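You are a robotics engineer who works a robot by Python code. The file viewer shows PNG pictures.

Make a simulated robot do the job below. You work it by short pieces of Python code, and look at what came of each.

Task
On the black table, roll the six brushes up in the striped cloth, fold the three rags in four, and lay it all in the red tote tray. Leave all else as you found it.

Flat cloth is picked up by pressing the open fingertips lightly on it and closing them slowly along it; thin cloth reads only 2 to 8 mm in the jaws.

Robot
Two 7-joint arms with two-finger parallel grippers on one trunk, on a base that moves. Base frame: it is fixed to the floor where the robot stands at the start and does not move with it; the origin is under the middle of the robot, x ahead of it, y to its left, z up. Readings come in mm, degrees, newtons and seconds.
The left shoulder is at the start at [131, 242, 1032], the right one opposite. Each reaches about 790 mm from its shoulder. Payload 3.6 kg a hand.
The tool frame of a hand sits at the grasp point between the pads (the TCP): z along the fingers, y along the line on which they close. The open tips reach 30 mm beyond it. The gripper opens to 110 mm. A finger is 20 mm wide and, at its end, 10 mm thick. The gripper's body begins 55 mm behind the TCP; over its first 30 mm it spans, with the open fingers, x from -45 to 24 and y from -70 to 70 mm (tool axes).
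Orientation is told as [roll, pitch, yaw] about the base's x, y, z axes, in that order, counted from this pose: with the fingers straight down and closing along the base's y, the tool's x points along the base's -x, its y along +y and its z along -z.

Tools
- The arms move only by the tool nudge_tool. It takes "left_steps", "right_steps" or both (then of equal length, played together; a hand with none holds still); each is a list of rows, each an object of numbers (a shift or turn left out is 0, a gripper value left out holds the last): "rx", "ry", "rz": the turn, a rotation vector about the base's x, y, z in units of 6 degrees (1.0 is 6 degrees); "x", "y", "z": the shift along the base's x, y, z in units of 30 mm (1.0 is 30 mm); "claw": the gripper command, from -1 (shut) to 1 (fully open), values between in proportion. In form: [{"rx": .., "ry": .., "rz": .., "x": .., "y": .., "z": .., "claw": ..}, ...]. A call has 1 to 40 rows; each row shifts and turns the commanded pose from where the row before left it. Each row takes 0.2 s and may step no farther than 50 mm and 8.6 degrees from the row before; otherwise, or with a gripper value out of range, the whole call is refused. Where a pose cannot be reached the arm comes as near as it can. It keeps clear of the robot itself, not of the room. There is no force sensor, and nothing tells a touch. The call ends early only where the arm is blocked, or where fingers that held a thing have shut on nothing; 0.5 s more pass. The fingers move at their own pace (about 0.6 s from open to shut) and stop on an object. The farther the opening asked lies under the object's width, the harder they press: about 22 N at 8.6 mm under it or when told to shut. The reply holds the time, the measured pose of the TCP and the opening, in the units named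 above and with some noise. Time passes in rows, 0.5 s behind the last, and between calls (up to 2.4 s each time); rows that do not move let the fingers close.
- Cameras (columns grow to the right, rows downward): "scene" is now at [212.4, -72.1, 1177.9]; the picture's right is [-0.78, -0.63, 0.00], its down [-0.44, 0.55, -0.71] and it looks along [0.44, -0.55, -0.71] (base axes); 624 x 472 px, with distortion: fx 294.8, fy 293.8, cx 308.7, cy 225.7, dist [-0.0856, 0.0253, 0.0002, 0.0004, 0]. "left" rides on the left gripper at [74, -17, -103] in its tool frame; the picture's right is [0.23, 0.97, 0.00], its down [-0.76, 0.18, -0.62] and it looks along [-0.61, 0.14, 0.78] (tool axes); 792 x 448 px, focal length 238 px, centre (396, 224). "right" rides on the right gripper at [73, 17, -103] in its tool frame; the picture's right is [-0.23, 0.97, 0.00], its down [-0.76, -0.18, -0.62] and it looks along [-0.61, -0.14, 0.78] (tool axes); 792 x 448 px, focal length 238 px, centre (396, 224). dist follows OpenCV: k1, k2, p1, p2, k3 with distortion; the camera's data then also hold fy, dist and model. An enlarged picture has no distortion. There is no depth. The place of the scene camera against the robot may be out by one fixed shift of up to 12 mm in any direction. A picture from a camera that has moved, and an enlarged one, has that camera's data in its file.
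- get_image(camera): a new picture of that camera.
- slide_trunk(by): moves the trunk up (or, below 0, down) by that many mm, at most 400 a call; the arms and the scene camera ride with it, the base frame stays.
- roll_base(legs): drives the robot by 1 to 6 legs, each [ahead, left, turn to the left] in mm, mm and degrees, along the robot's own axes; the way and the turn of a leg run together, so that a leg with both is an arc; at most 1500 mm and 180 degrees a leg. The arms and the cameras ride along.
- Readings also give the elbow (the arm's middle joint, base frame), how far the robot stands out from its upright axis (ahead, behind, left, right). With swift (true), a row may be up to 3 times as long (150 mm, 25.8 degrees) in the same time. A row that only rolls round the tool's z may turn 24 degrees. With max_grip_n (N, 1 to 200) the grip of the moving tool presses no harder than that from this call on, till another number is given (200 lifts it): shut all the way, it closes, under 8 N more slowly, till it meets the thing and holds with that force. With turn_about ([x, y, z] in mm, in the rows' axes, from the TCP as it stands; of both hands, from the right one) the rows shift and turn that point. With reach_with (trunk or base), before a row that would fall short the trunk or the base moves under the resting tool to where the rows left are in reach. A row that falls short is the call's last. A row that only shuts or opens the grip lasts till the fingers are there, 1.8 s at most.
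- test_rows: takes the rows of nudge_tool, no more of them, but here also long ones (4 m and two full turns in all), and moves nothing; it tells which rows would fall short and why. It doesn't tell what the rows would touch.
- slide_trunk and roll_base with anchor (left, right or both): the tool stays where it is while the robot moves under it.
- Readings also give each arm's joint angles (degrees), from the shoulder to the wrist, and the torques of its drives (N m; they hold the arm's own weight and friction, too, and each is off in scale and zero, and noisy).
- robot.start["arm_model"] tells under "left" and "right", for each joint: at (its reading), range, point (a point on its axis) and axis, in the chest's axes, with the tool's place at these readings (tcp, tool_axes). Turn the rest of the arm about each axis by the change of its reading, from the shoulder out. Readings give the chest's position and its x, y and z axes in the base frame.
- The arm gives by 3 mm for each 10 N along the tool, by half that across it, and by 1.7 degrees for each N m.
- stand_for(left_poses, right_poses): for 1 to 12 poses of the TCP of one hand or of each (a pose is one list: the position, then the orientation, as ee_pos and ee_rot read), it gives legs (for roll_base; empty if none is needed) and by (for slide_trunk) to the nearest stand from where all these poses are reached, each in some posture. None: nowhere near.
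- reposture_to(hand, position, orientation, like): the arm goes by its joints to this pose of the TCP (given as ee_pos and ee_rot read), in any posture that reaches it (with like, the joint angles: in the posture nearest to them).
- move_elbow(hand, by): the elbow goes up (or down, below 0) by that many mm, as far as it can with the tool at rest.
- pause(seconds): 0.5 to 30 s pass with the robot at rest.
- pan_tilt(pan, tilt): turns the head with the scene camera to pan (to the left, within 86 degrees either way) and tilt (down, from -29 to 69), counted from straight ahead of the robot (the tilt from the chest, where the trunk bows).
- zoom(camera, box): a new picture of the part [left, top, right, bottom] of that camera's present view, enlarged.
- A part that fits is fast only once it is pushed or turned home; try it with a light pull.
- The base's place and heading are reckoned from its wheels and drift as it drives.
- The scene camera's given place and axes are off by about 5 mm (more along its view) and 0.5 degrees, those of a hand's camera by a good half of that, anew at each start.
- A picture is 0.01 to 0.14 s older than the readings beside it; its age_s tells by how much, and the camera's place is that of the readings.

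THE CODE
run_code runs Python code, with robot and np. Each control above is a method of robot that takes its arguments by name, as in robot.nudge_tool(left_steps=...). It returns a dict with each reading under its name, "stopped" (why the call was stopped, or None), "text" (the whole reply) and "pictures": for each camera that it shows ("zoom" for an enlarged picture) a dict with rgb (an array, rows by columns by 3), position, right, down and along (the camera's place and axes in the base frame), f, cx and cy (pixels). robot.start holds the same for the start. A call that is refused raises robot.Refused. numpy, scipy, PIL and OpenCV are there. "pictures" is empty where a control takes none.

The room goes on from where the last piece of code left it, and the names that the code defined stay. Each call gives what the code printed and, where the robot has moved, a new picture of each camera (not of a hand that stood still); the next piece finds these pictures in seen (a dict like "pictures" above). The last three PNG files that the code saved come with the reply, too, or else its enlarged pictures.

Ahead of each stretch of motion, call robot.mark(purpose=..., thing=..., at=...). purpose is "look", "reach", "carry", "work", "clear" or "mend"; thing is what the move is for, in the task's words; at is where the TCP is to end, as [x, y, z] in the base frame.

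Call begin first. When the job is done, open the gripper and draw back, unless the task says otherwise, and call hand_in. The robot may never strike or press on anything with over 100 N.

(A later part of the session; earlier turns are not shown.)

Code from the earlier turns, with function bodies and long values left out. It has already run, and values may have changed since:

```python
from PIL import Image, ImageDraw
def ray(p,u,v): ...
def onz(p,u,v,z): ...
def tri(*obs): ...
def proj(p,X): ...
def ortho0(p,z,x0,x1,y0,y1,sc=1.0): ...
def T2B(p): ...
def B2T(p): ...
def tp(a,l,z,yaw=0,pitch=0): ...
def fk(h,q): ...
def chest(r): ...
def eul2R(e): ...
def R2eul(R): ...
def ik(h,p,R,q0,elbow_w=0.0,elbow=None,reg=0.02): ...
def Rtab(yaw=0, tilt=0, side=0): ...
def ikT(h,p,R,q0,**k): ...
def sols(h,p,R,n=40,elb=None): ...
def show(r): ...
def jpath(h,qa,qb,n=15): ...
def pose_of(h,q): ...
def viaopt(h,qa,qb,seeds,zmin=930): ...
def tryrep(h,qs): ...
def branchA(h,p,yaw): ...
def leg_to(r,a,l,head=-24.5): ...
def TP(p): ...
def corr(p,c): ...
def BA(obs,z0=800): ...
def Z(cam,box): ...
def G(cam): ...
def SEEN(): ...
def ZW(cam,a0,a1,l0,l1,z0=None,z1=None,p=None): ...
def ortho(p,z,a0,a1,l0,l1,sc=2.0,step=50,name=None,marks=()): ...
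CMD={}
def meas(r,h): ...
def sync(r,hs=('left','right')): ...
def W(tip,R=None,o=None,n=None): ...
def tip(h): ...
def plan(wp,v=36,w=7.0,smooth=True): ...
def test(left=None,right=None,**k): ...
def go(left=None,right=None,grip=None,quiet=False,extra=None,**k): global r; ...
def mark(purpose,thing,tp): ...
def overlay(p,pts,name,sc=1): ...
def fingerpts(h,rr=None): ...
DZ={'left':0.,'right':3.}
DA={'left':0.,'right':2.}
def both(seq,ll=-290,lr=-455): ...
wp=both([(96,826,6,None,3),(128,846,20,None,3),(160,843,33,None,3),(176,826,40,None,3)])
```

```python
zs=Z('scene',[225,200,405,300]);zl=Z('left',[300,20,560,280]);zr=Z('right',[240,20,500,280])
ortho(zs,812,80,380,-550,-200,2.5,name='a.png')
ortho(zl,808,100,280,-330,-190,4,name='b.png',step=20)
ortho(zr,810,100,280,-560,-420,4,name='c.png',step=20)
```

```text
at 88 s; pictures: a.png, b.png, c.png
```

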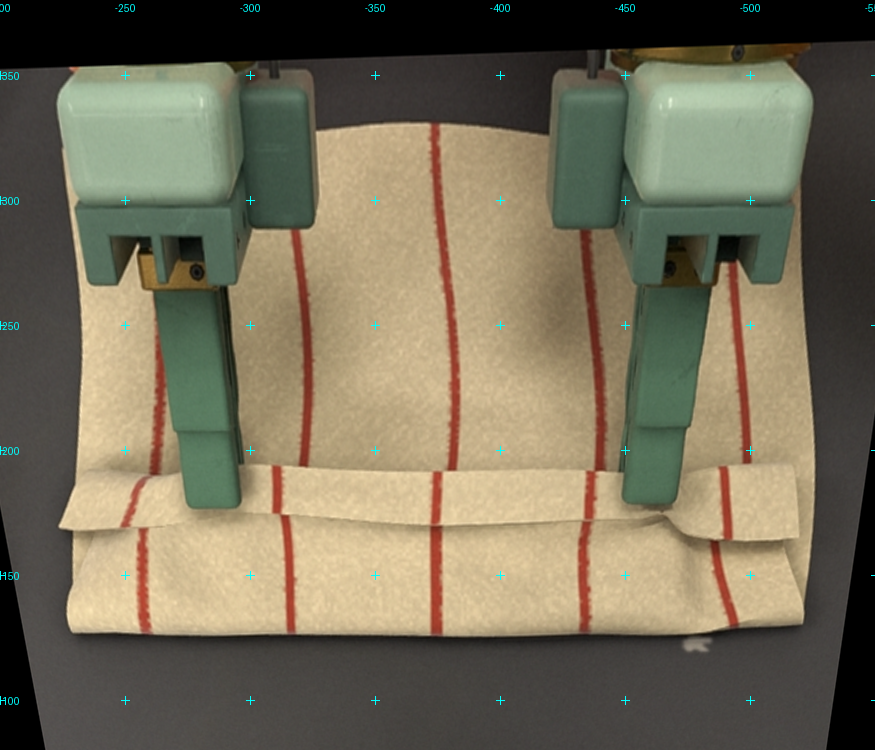

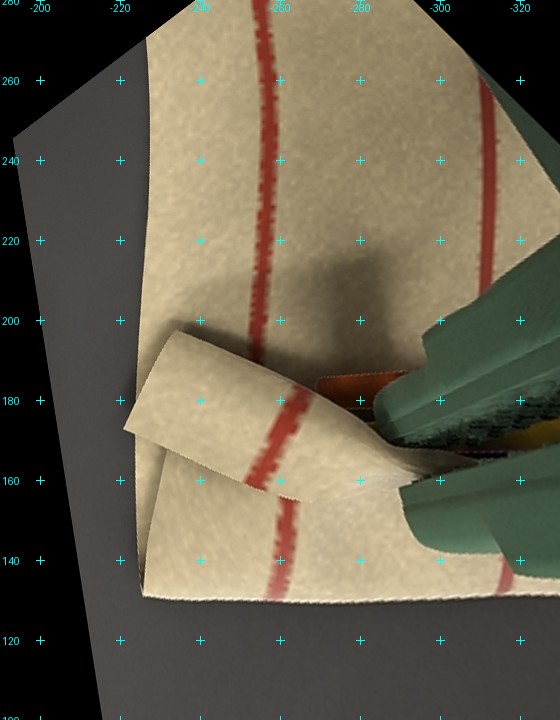

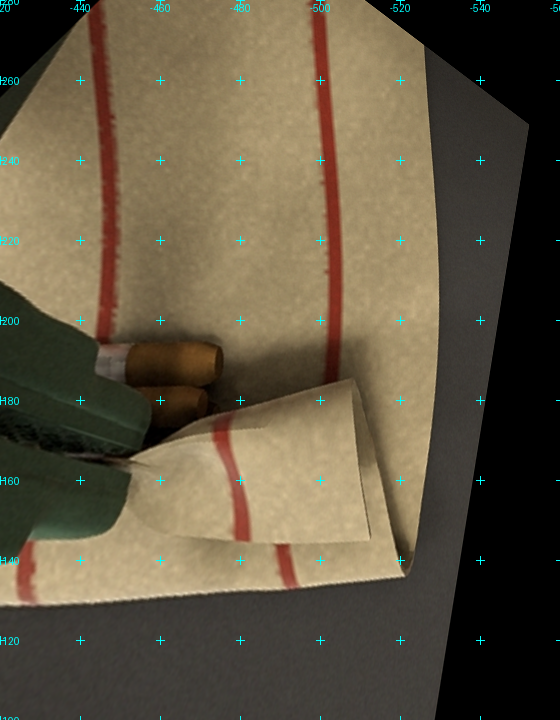

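```python
wp=both([(200,827,38,None,4),(212,818,35,None,3)])
mark('work','striped cloth',[212,-455,818])
go(**wp)
zs=Z('scene',[225,200,405,300]);zl=Z('left',[300,20,560,280]);zr=Z('right',[240,20,500,280])
```

```text
left tip [ 211.9 -289.7  817.5] err [-0.1  0.3 -0.6] 0.2 open 6.5 q [68, 7, -70, 56, 138, -142, 13] elb [ 115. -109. 1038.] tq [15.17, -1.28, 4.81, 3.39]
right tip [ 213.4 -455.   822.2] err [-0.7 -0.1  1.3] 0.4 open 2.3 q [69, 13, -72, 62, 139, -139, 14] elb [ 125. -649. 1041.] tq [15.25, 0.0, 3.89, 2.65]
at 90 s; pictures: scene, right, left, 091_zoom.png, 092_zoom.png, 093_zoom.png
```

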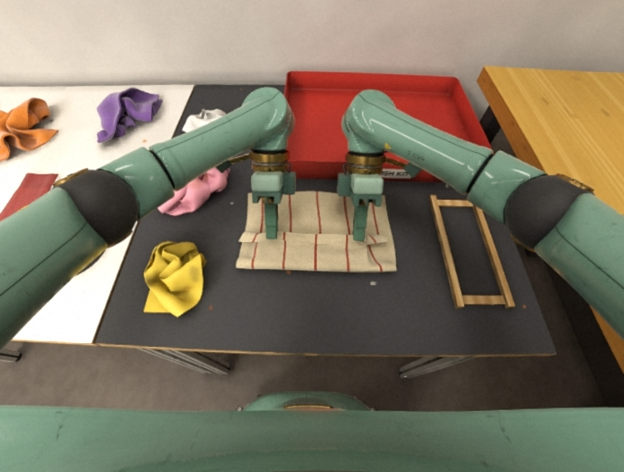

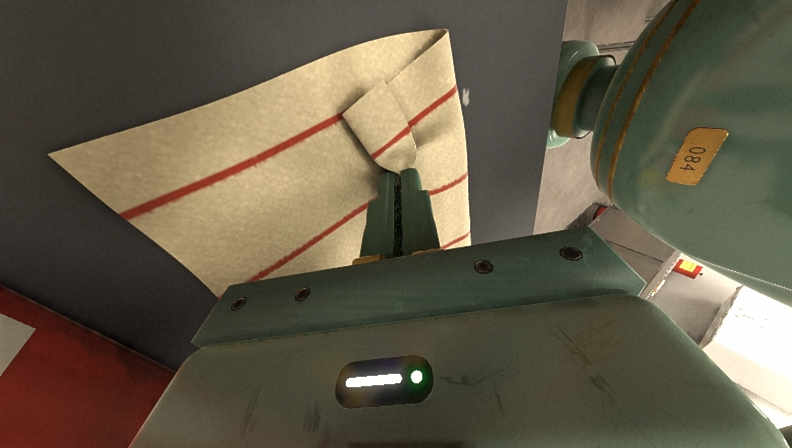

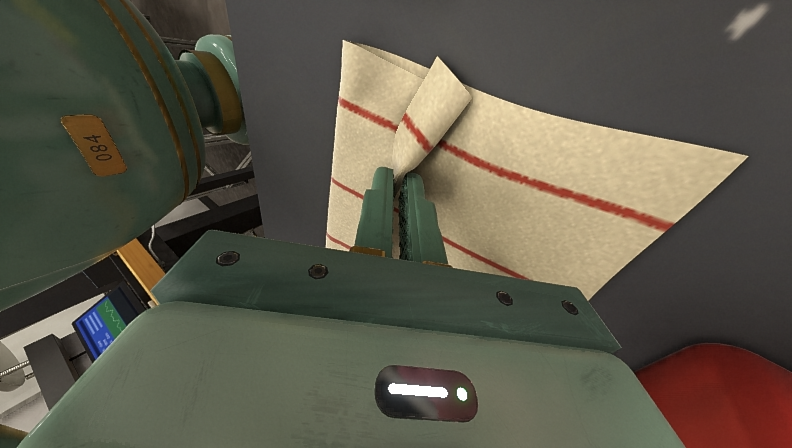

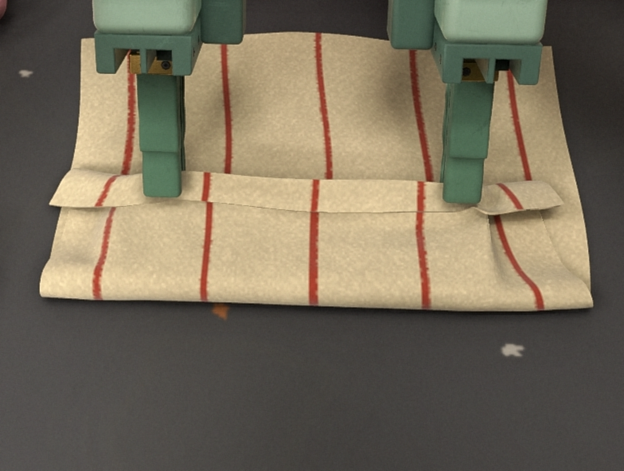

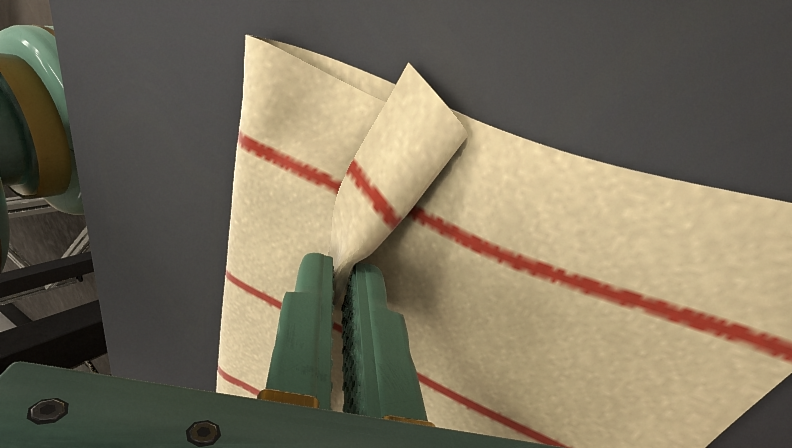

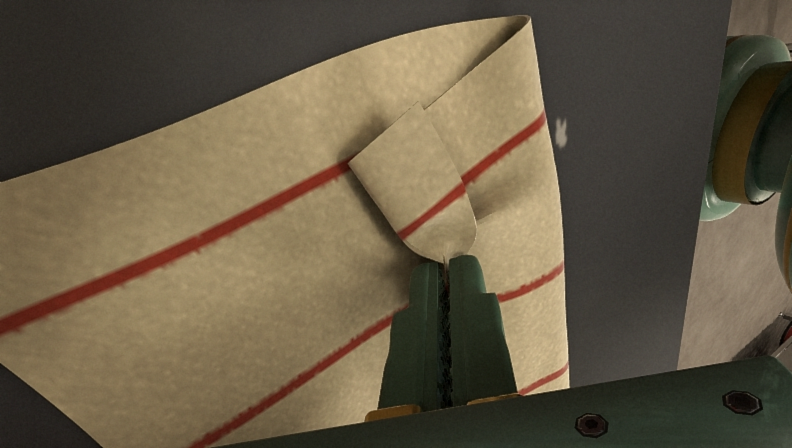

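```python
for h in CMD: CMD[h][2]=4
mark('clear','striped cloth',[226,-455,840])
go(**both([(None,None,None,20,3),(228,836,35,None,3)]),quiet=True)
mark('reach','striped cloth',[185,-440,850])
go(**both([(185,850,5,80,5)],-305,-440))
zs=Z('scene',[225,190,405,300]);zl=Z('left',[300,20,600,280]);zr=Z('right',[200,20,500,280])
```

```text
left tip [ 185.3 -304.8  850.1] err [0.3 0.3 0.1] 0.1 open 79.4 q [63, 20, -69, 103, 112, -132, 31] elb [  91.  -42. 1019.] tq [12.71, -2.0, 6.1, 3.11]
right tip [ 186.  -439.4  854.8] err [-1.1  0.5  1.8] 0.3 open 80.6 q [65, 24, -70, 106, 113, -129, 32] elb [ 105. -708. 1030.] tq [13.19, -0.54, 4.8, 2.84]
at 94 s; pictures: scene, right, left, 097_zoom.png, 098_zoom.png, 099_zoom.png
```

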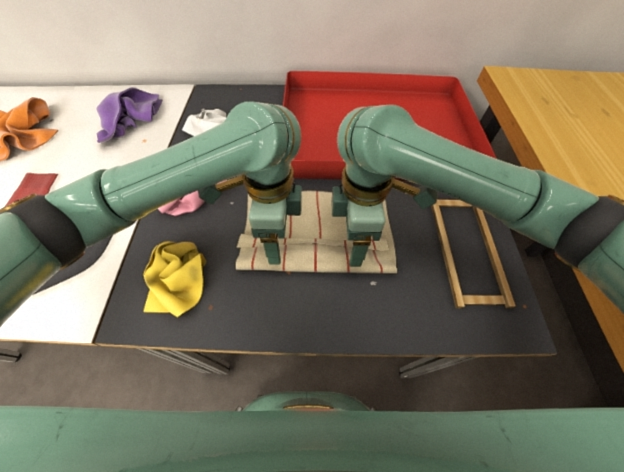

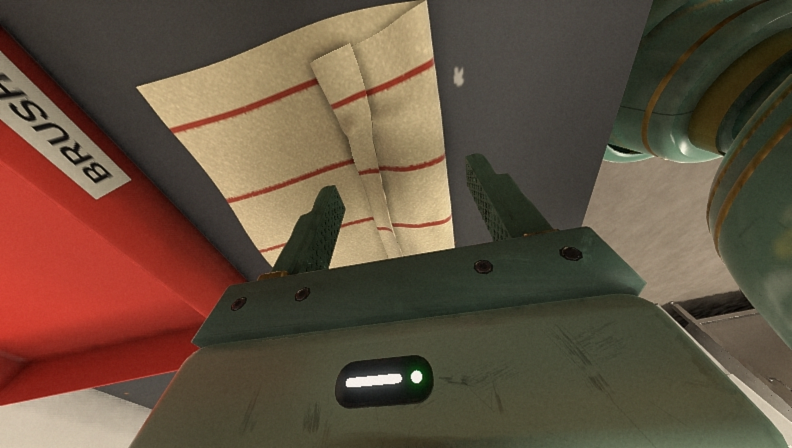

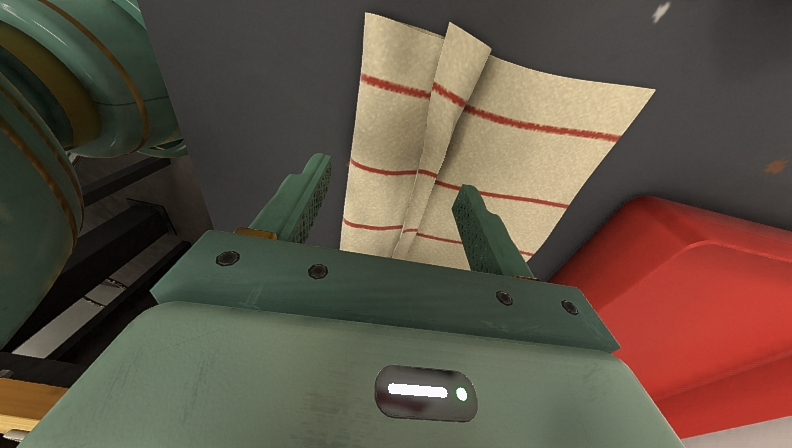

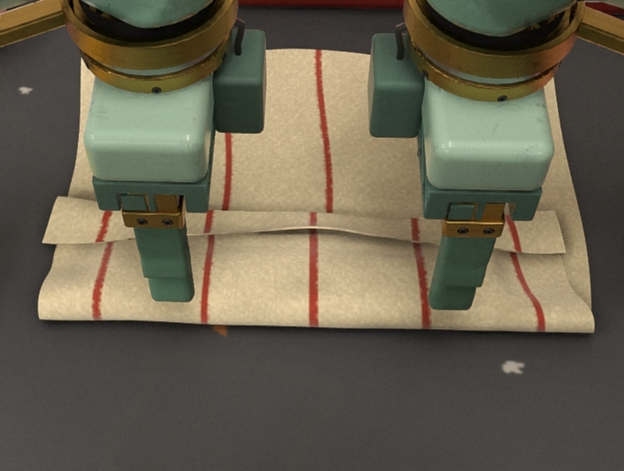

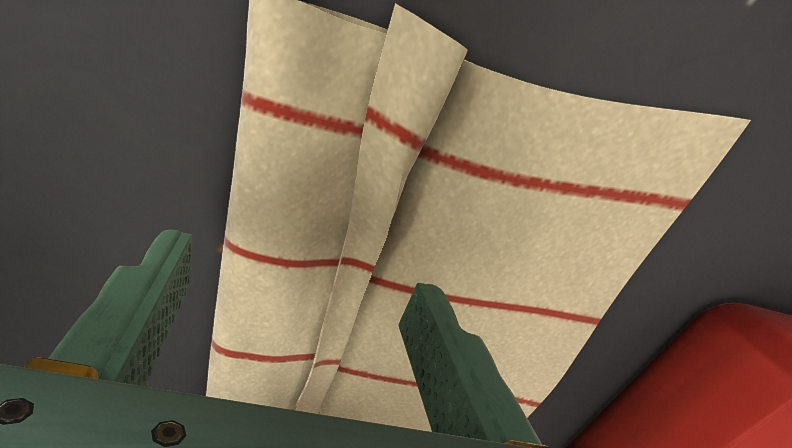

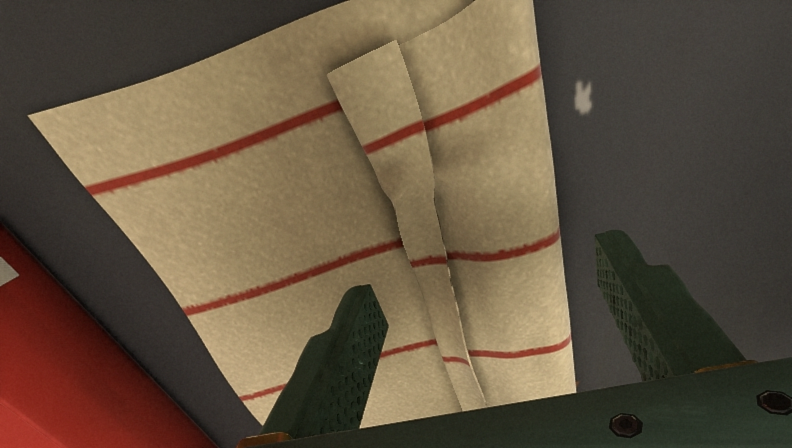

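```python
ortho(zl,805,100,380,-400,-190,3,name='b.png',step=20)
ortho(zr,808,100,380,-560,-350,3,name='c.png',step=20)
for a,z in [(165,830),(165,850),(200,850)]:
    for t in (50,60,70,-50,-60,-70):
        print(a,z,t,end=' ');test(**both([(a,z,0,None,None),(a,z,t,None,None)],-314,-448))
test(left=[W([165,-314,830],Rtab(-90,50)),W(None,Rtab(-90,-50))],right=[W([165,-448,833],Rtab(90,-50)),W(None,Rtab(90,50))])
```

```text
165 830 50 9 rows: every row is in reach
165 830 60 10 rows: left hand would fall short: row 10 (row 10: joint 5 at its end (1 is at the shoulder); short by 3.0 mm and 6.0 degrees; another posture of the arm reaches the last pose; with reach_with the robot looks for a place from which the rows are in reach)
right hand would fall short: row 10 (row 10: joint 5 at its end (1 is at the shoulder); short by 2.0 mm and 6.0 degrees; another posture of the arm reaches the last pose; with reach_with the robot looks for a place from which the rows are in reach)
165 830 70 12 rows: left hand would fall short: row 10, 11, 12 (row 10: joint 5 at its end (1 is at the shoulder); short by 3.0 mm and 6.0 degrees; the last pose is in reach with the trunk moved by -100.0 mm; with reach_with the robot looks for a place from which the rows are in reach)
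right hand would fall short: row 10, 11, 12 (row 10: joint 5 at its end (1 is at the shoulder); short by 2.0 mm and 6.0 degrees; the last pose is in reach with the trunk moved by -100.0 mm; with reach_with the robot looks for a place from which the rows are in reach)
165 830 -50 9 rows: every row is in reach
165 830 -60 10 rows: left hand would fall short: row 9, 10 (row 9: the arm would meet the robot's body; short by 3.0 mm and 5.0 degrees; the last pose is in reach with the trunk moved by 50.0 mm; with reach_with the robot looks for a place from which the rows are in reach)
165 830 -70 12 rows: left hand would fall short: row 9, 10, 11, 12 (row 9: the arm would meet the robot's body; short by 2.0 mm and 3.0 degrees; another posture of the arm reaches the last pose; with reach_with the robot looks for a place from which the rows are in reach)
165 850 50 9 rows: every row is in reach
165 850 60 10 rows: left hand would fall short: row 9, 10 (row 9: joint 5 at its end (1 is at the shoulder); short by 1.0 mm and 4.0 degrees; another posture of the arm reaches the last pose; with reach_with the robot looks for a place from which the rows are in reach)
right hand would fall short: row 9, 10 (row 9: joint 5 at its end (1 is at the shoulder); short by 2.0 mm and 4.0 degrees; another posture of the arm reaches the last pose; with reach_with the robot looks for a place from which the rows are in reach)
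165 850 70 12 rows: left hand would fall short: row 10, 11, 12 (row 10: joint 5 at its end (1 is at the shoulder); short by 2.0 mm and 6.0 degrees; the last pose is in reach with the trunk moved by -100.0 mm; with reach_with the robot looks for a place from which the rows are in reach)
right hand would fall short: row 10, 11, 12 (row 10: joint 5 at its end (1 is at the shoulder); short by 3.0 mm and 6.0 degrees; the last pose is in reach with the trunk moved by -100.0 mm; with reach_with the robot looks for a place from which the rows are in reach)
165 850 -50 9 rows: left hand would fall short: row 9 (row 9: the arm would meet the robot's body; short by 3.0 mm and 6.0 degrees; the last pose is in reach with the trunk moved by 50.0 mm; with reach_with the robot looks for a place from which the rows are in reach)
165 850 -60 10 rows: left hand would fall short: row 9, 10 (row 9: the arm would meet the robot's body; short by 3.0 mm and 7.0 degrees; the last pose is in reach with the trunk moved by 50.0 mm; with reach_with the robot looks for a place from which the rows are in reach)
right hand would fall short: row 10 (row 10: the arm would meet the robot's body; short by 3.0 mm and 7.0 degrees; the last pose is in reach with the trunk moved by 50.0 mm; with reach_with the robot looks for a place from which the rows are in reach)
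165 850 -70 12 rows: left hand would fall short: row 9, 10, 11, 12 (row 9: the arm would meet the robot's body; short by 3.0 mm and 6.0 degrees; the last pose is in reach with the trunk moved by 50.0 mm; with reach_with the robot looks for a place from which the rows are in reach)
right hand would fall short: row 10, 11, 12 (row 10: the arm would meet the robot's body; short by 3.0 mm and 6.0 degrees; the last pose is in reach with the trunk moved by 50.0 mm; with reach_with the robot looks for a place from which the rows are in reach)
200 850 50 9 rows: right hand would fall short: row 9 (row 9: joint 5 at its end (1 is at the shoulder); short by 1.0 mm and 3.0 degrees; another posture of the arm reaches the last pose; with reach_with the robot looks for a place from which the rows are in reach)
200 850 60 10 rows: left hand would fall short: row 9, 10 (row 9: joint 5 at its end (1 is at the shoulder); short by 3.0 mm and 6.0 degrees; the last pose is in reach with the trunk moved by -100.0 mm; with reach_with the robot looks for a place from which the rows are in reach)
right hand would fall short: row 9, 10 (row 9: joint 5 at its end (1 is at the shoulder); short by 3.0 mm and 6.0 degrees; the last pose is in reach with the trunk moved by -100.0 mm; with reach_with the robot looks for a place from which the rows are in reach)
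200 850 70 12 rows: left hand would fall short: row 9, 10, 11, 12 (row 9: joint 5 at its end (1 is at the shoulder); short by 2.0 mm and 3.0 degrees; the last pose is in reach with the trunk moved by -150.0 mm; with reach_with the robot looks for a place from which the rows are in reach)
right hand would fall short: row 9, 10, 11, 12 (row 9: joint 5 at its end (1 is at the shoulder); short by 2.0 mm and 4.0 degrees; the last pose is in reach with the trunk moved by -150.0 mm; with reach_with the robot looks for a place from which the rows are in reach)
200 850 -50 9 rows: every row is in reach
200 850 -60 10 rows: every row is in reach
200 850 -70 12 rows: every row is in reach
23 rows: every row is in reach
at 94 s; pictures: scene, b.png, c.png
```

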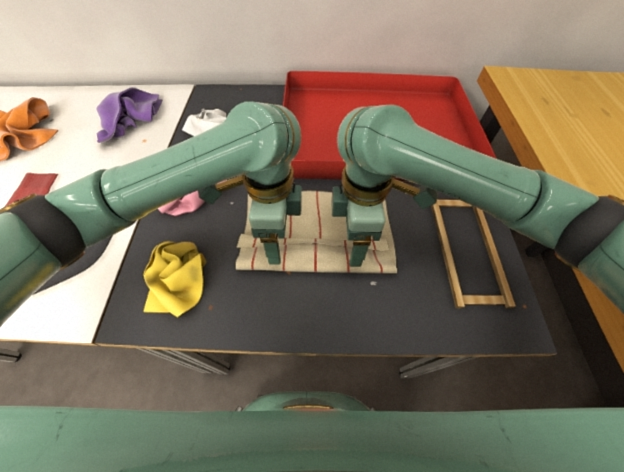

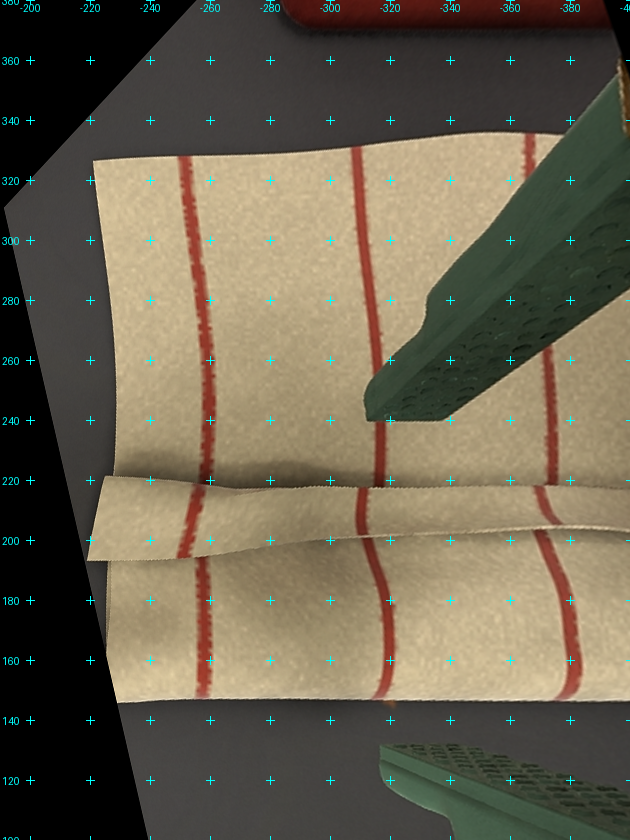

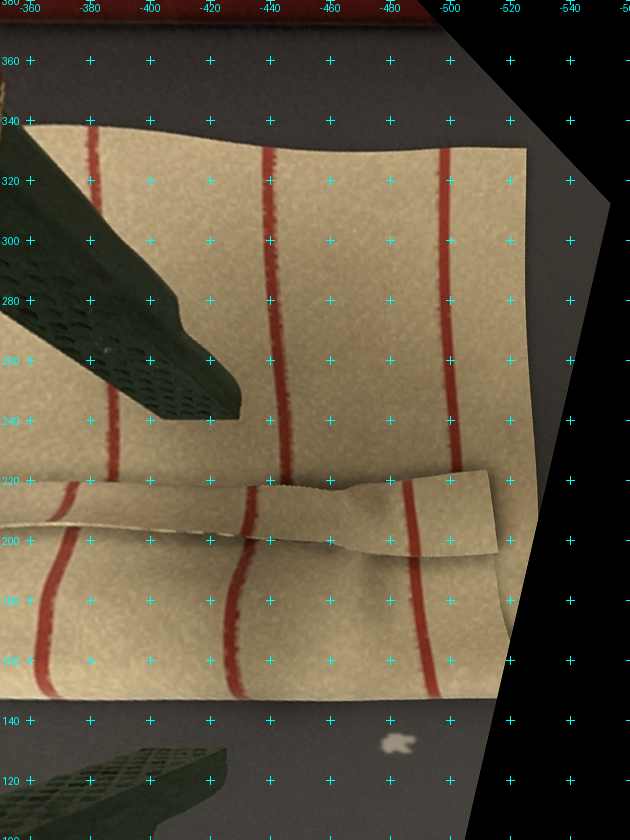

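```python
DA['right']=0.5
LL,LR=-314,-448
mark('reach','striped cloth',[172,-448,805])
go(**both([(172,825,0,62,3),(172,802.5,0,62,3)],LL,LR))
mark('work','striped cloth',[170,-448,805])
go(**both([(170,802.5,0,40,5),(None,None,None,15,5)],LL,LR),grip=10,smooth=False)
zs=Z('scene',[225,190,405,300]);zl=Z('left',[300,20,600,280]);zr=Z('right',[200,20,500,280])
```

```text
left tip [ 171.8 -314.   802.1] err [-0.1  0.  -0.4] 0.1 open 61.6 q [54, 19, -69, 104, 96, -128, 28] elb [ 62. -50. 980.] tq [11.08, -1.47, 5.31, 4.36]
right tip [ 172.1 -448.3  806.6] err [-0.4 -0.4  1.1] 0.2 open 62.3 q [55, 26, -69, 110, 97, -125, 28] elb [  71. -718.  992.] tq [11.33, -0.27, 4.37, 3.71]
left tip [ 169.5 -314.1  803.1] err [-0.4 -0.   0.6] 0.2 open 27.4 q [54, 19, -69, 105, 96, -128, 28] elb [ 63. -48. 981.] tq [11.01, -1.88, 4.98, 3.38]
right tip [ 169.6 -447.9  807.9] err [-0.9 -0.   2.4] 0.3 open 27.0 q [55, 26, -70, 110, 97, -125, 29] elb [  72. -719.  993.] tq [10.41, 0.36, 3.8, 3.84]
at 104 s; pictures: scene, right, left, 123_zoom.png, 124_zoom.png, 125_zoom.png
```

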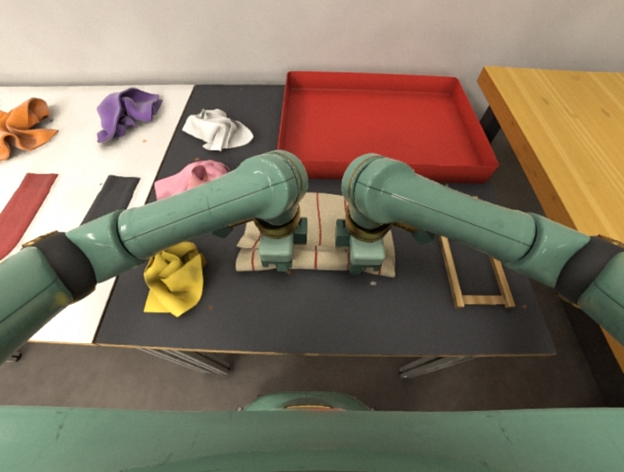

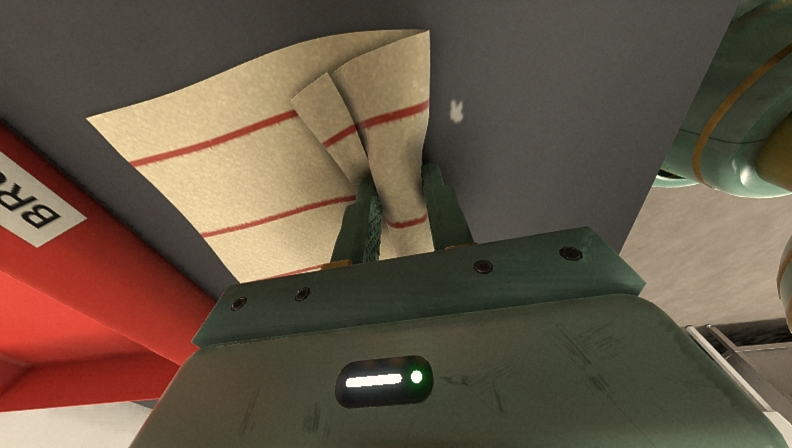

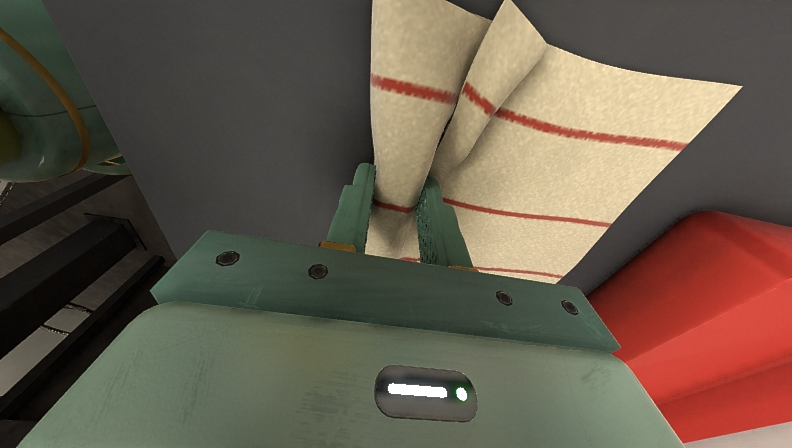

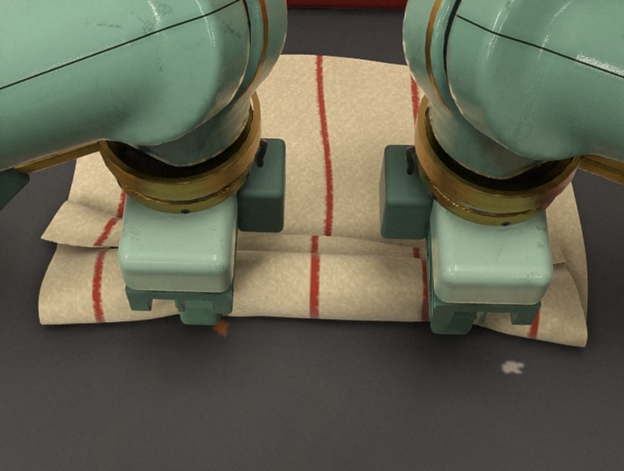

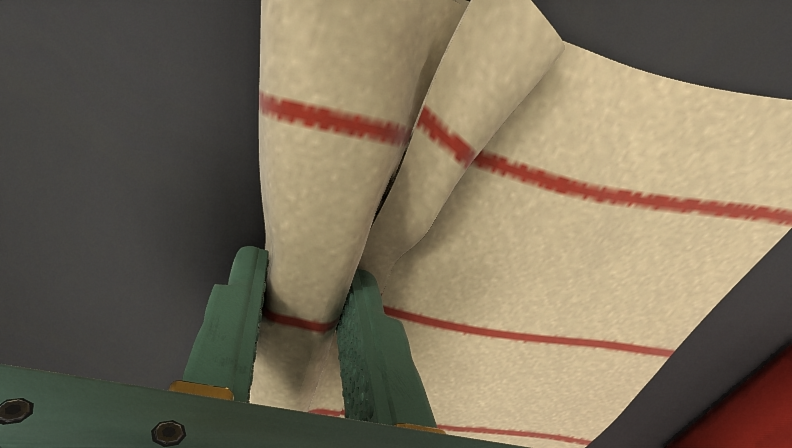

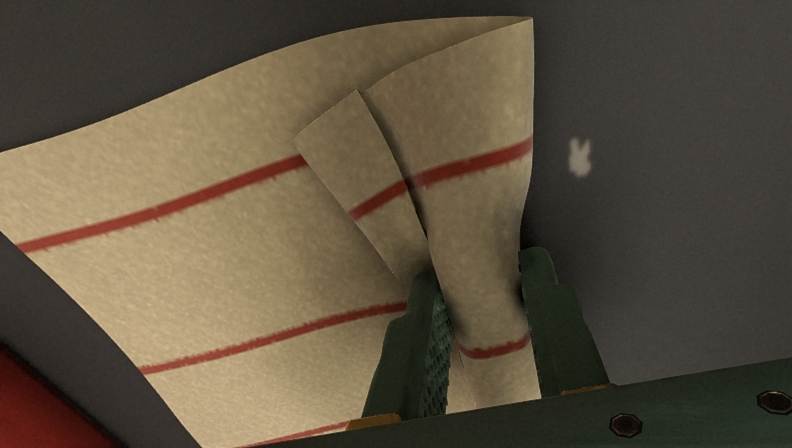

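```python
def RW(h,ac,zc,t,o=None,n=None,d=10):
    l,yaw=(LL,-90) if h=='left' else (LR,90)
    tr=np.radians(t);return W([ac-d*np.sin(tr)+DA[h],l,zc-d*np.cos(tr)+DZ[h]],Rtab(yaw,t),o,n)
seq=[(172,818,12),(175,823,24),(178,828,36),(180,833,48)]
wp={h:[RW(h,*x,n=2) for x in seq] for h in('left','right')}
test(**wp)
mark('work','striped cloth',[173,-448,829])
go(**wp,smooth=False)
zs=Z('scene',[225,190,405,300]);zl=Z('left',[280,0,580,260]);zr=Z('right',[220,0,520,260])
```

```text
8 rows: every row is in reach
left tip [ 171.6 -313.5  826.5] err [-0.9  0.4  0.1] 0.2 open 17.9 q [71, 3, -81, 49, 158, -146, 17] elb [ 120. -135. 1047.] tq [14.85, -2.06, 5.1, 2.81]
right tip [ 172.5 -448.   830.8] err [-0.5 -0.   1.4] 0.2 open 18.6 q [72, 12, -82, 58, 159, -142, 17] elb [ 131. -639. 1049.] tq [15.27, -0.11, 4.34, 2.37]
at 109 s; pictures: scene, right, left, 129_zoom.png, 130_zoom.png, 131_zoom.png
```

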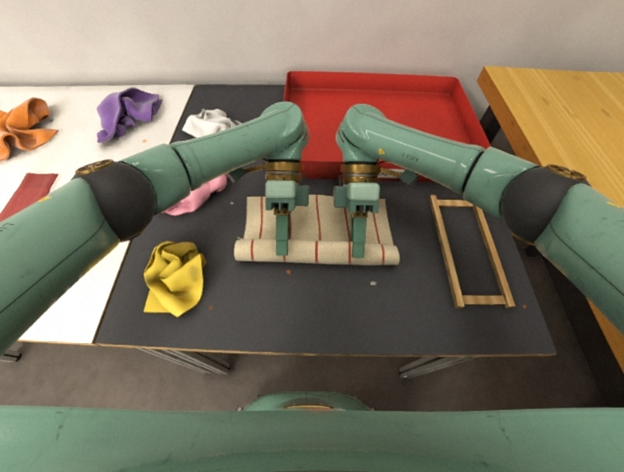

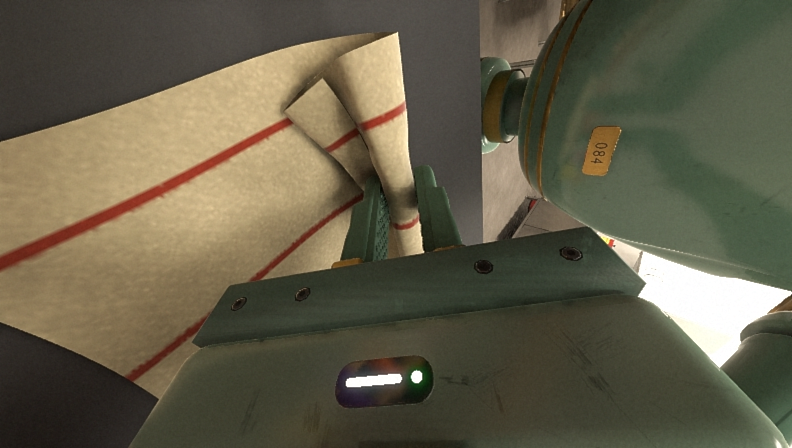

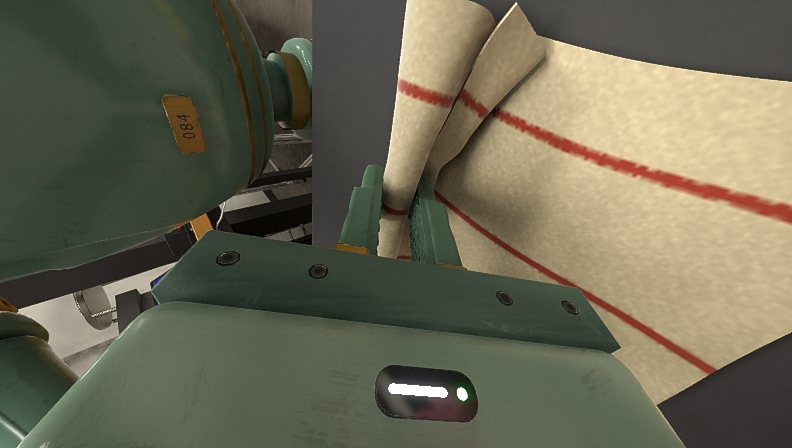

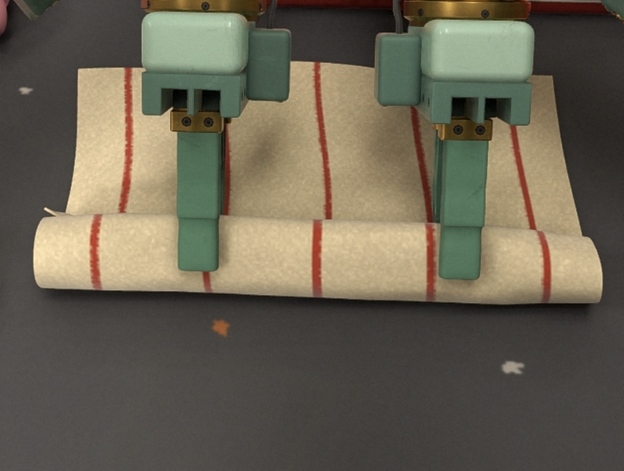

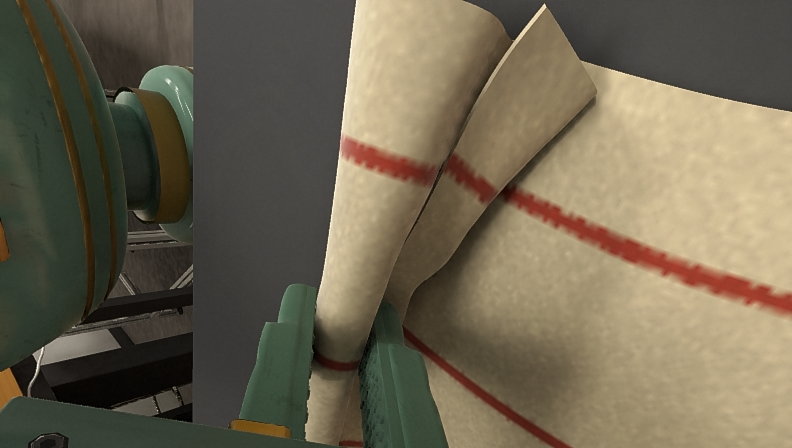

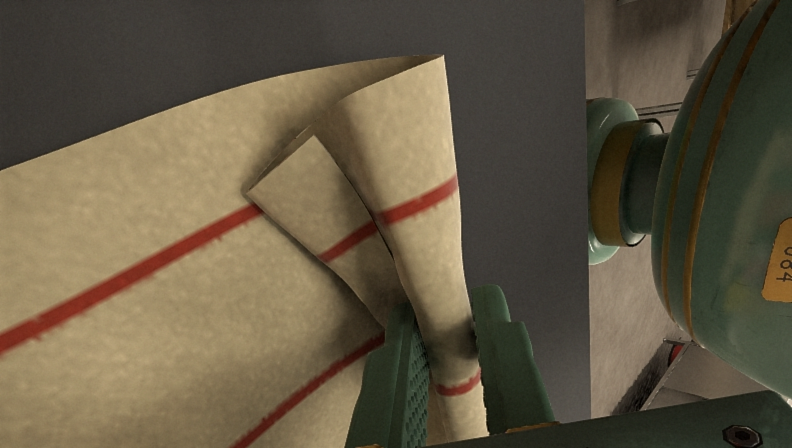

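```python
def TW(h,a,z,t,o=None,n=None):
    l,yaw=(LL,-90) if h=='left' else (LR,90)
    return W([a+DA[h],l,z+DZ[h]],Rtab(yaw,t),o,n)
HOLD=lambda n=None,o=None: W(None,None,o,n)
mark('work','striped cloth',[174,-314,821])
go(left=[TW('left',174,821,48,None,2)],right=[TW('right',174,821,48,None,2)],quiet=True)
CMD['left'][2]=18
mark('reach','striped cloth',[180,-314,815])
go(left=[TW('left',174,821,48,28,2),TW('left',176,821,30,50,3),TW('left',179,819,5,64,4),TW('left',180.5,815.5,-22,66,4)],grip=8)
zs=Z('scene',[225,190,405,300]);zl=Z('left',[280,0,580,260]);zr=Z('right',[220,0,520,260])
```

```text
left tip [ 180.3 -313.4  815.3] err [-0.1  0.5 -0.2] 0.2 open 66.9 q [50, 22, -75, 118, 70, -126, 33] elb [ 44. -35. 968.] tq [10.32, -2.22, 5.39, 4.06]
at 114 s; pictures: scene, right, left, 135_zoom.png, 136_zoom.png, 137_zoom.png
```

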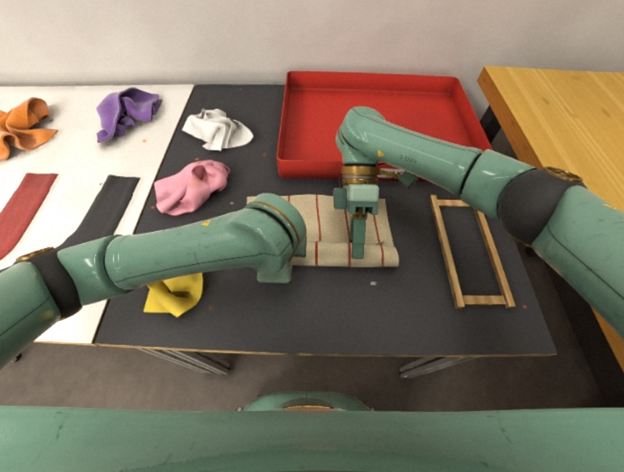

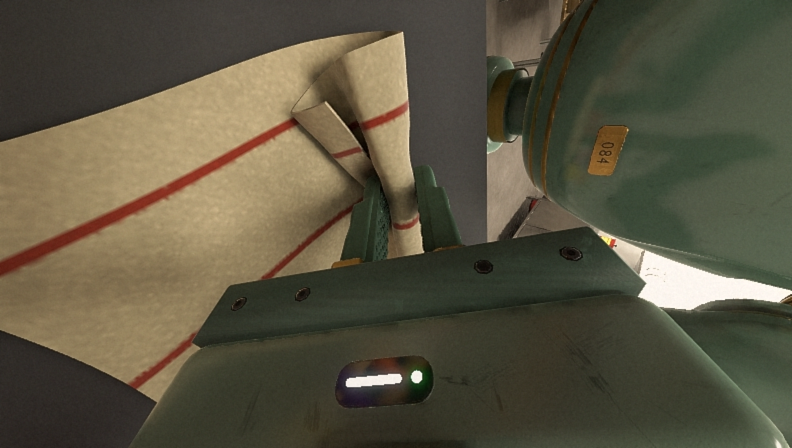

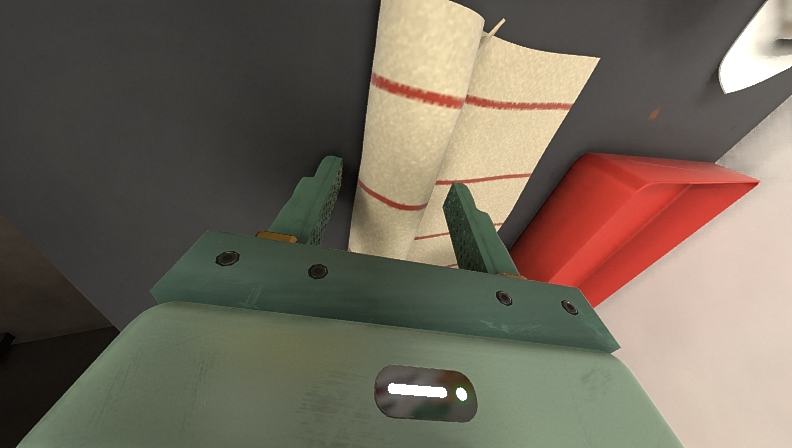

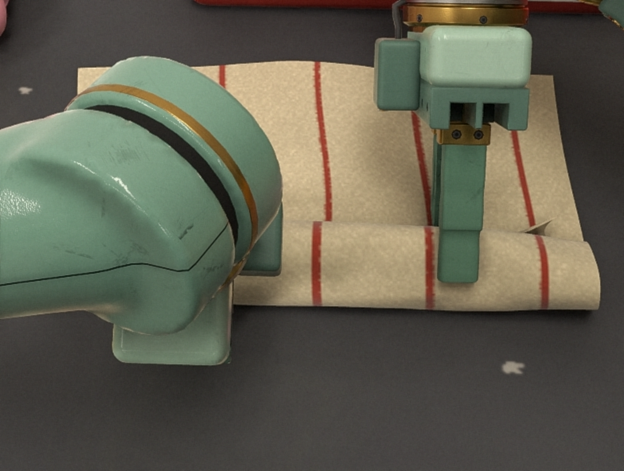

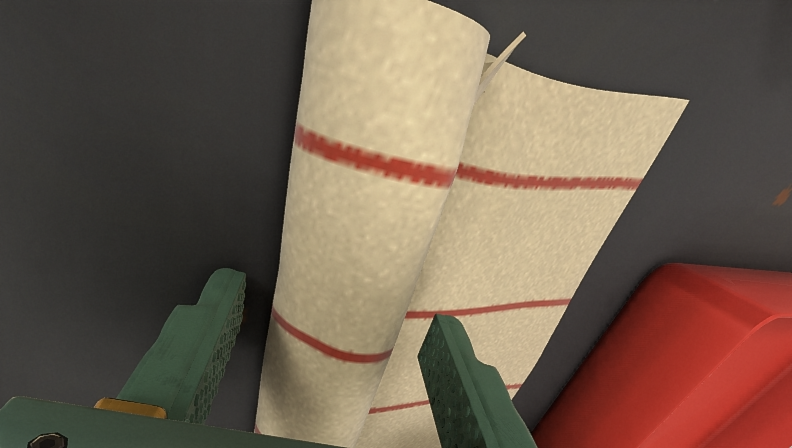

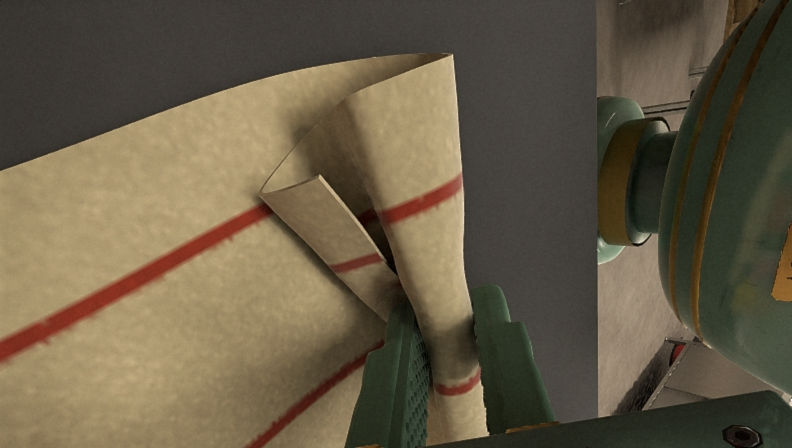

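```python
def backcorner(ab,o,t):
    "tip centre so that the rear finger's end stays just over the table with its inner corner at ab"
    tr=np.radians(-t);return ab+o/2*np.cos(tr),799.3+(o/2+10)*np.sin(tr)
CMD['right'][2]=18.6
mark('work','striped cloth',[174,-448,812])
def LB(h,ab,o,t,n): return TW(h,*backcorner(ab,o,t),t,o,n)
go(left=[LB('left',155,48,-22,3),LB('left',156,43,-22,2),LB('left',158,34,-22,3),LB('left',159,30,-22,4),HOLD(4)],
   right=[HOLD(3),TW('right',174,821,48,28,2),TW('right',175,821,30,50,3),TW('right',176,817,5,58,4),LB('right',151,52,-22,4)],grip=8)
zs=Z('scene',[225,190,405,300]);zl=Z('left',[280,0,580,260]);zr=Z('right',[220,0,520,260])
```

```text
left tip [ 171.5 -313.8  808.5] err [-1.4  0.2 -0.2] 0.2 open 30.0 q [49, 22, -76, 119, 68, -125, 33] elb [ 40. -34. 964.] tq [9.79, -2.03, 5.11, 4.48]
right tip [ 173.  -447.2  823.6] err [-2.5  0.7  7.9] 0.4 open 51.7 q [51, 28, -75, 124, 73, -127, 36] elb [  53. -730.  978.] tq [6.73, 1.16, 1.62, -0.05]
at 119 s; pictures: scene, right, left, 140_zoom.png, 141_zoom.png, 142_zoom.png
```

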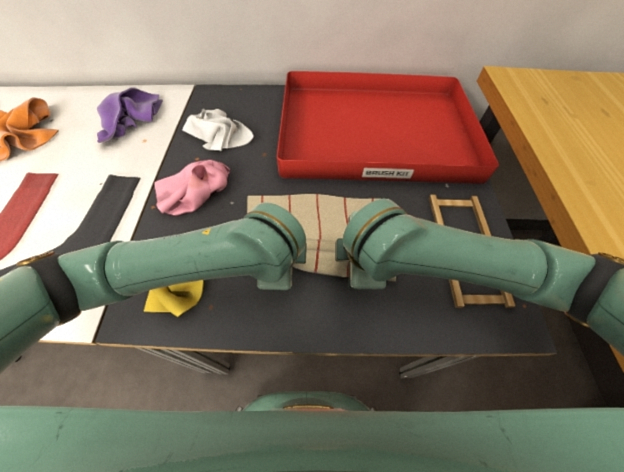

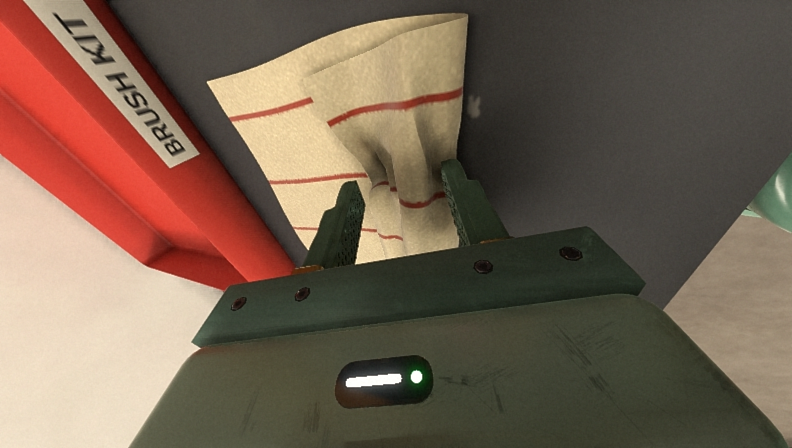

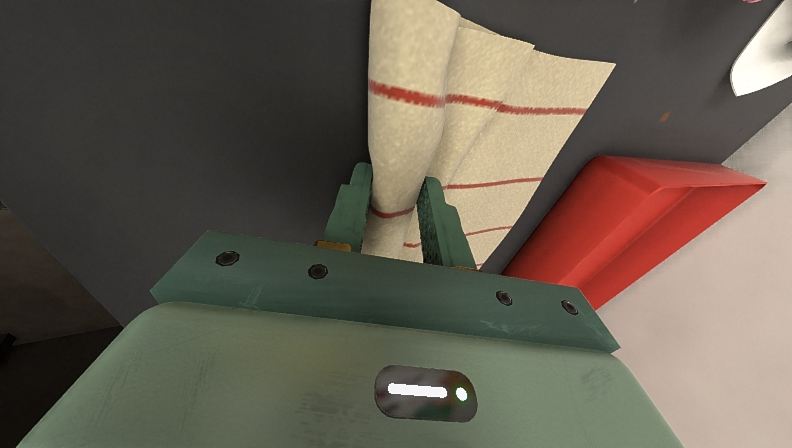

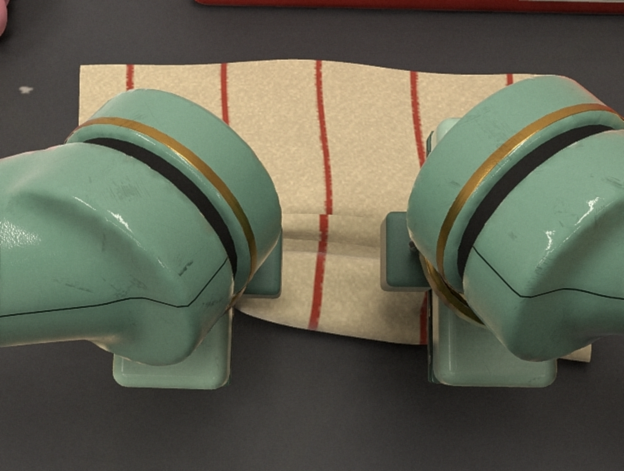

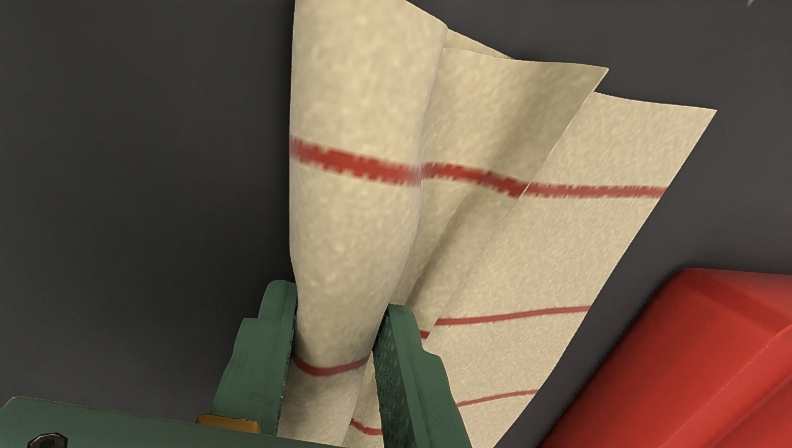

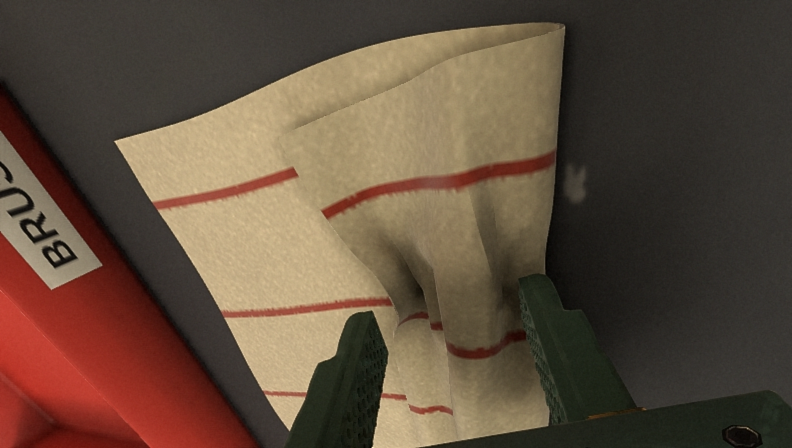

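```python
mark('mend','striped cloth',[163,-448,830])
go(left=[TW('left',173.5,806.5,-12,30,2),TW('left',174,803.5,0,30,3)],right=[TW('right',170,830,-14,58,2),TW('right',163,828,0,70,3)])
zs=Z('scene',[225,190,405,300]);zl=Z('left',[280,0,580,260]);zr=Z('right',[220,0,520,260])
ortho(zr,812,100,380,-560,-350,3,name='c.png',step=20);ortho(zl,805,100,380,-400,-190,3,name='b.png',step=20);Image.fromarray(zs['rgb']).save('a.png')
```

```text
left tip [ 174.1 -314.3  805.4] err [ 0.1 -0.3  1.9] 0.0 open 30.4 q [56, 19, -70, 104, 96, -127, 28] elb [ 68. -47. 987.] tq [9.78, -1.57, 4.66, 3.17]
right tip [ 162.  -447.8  832.5] err [-1.5  0.1  1.5] 0.2 open 69.5 q [58, 27, -71, 114, 103, -128, 35] elb [  82. -723. 1006.] tq [12.14, -0.1, 4.33, 3.52]
at 120 s; pictures: scene, right, left, c.png, b.png, a.png
```

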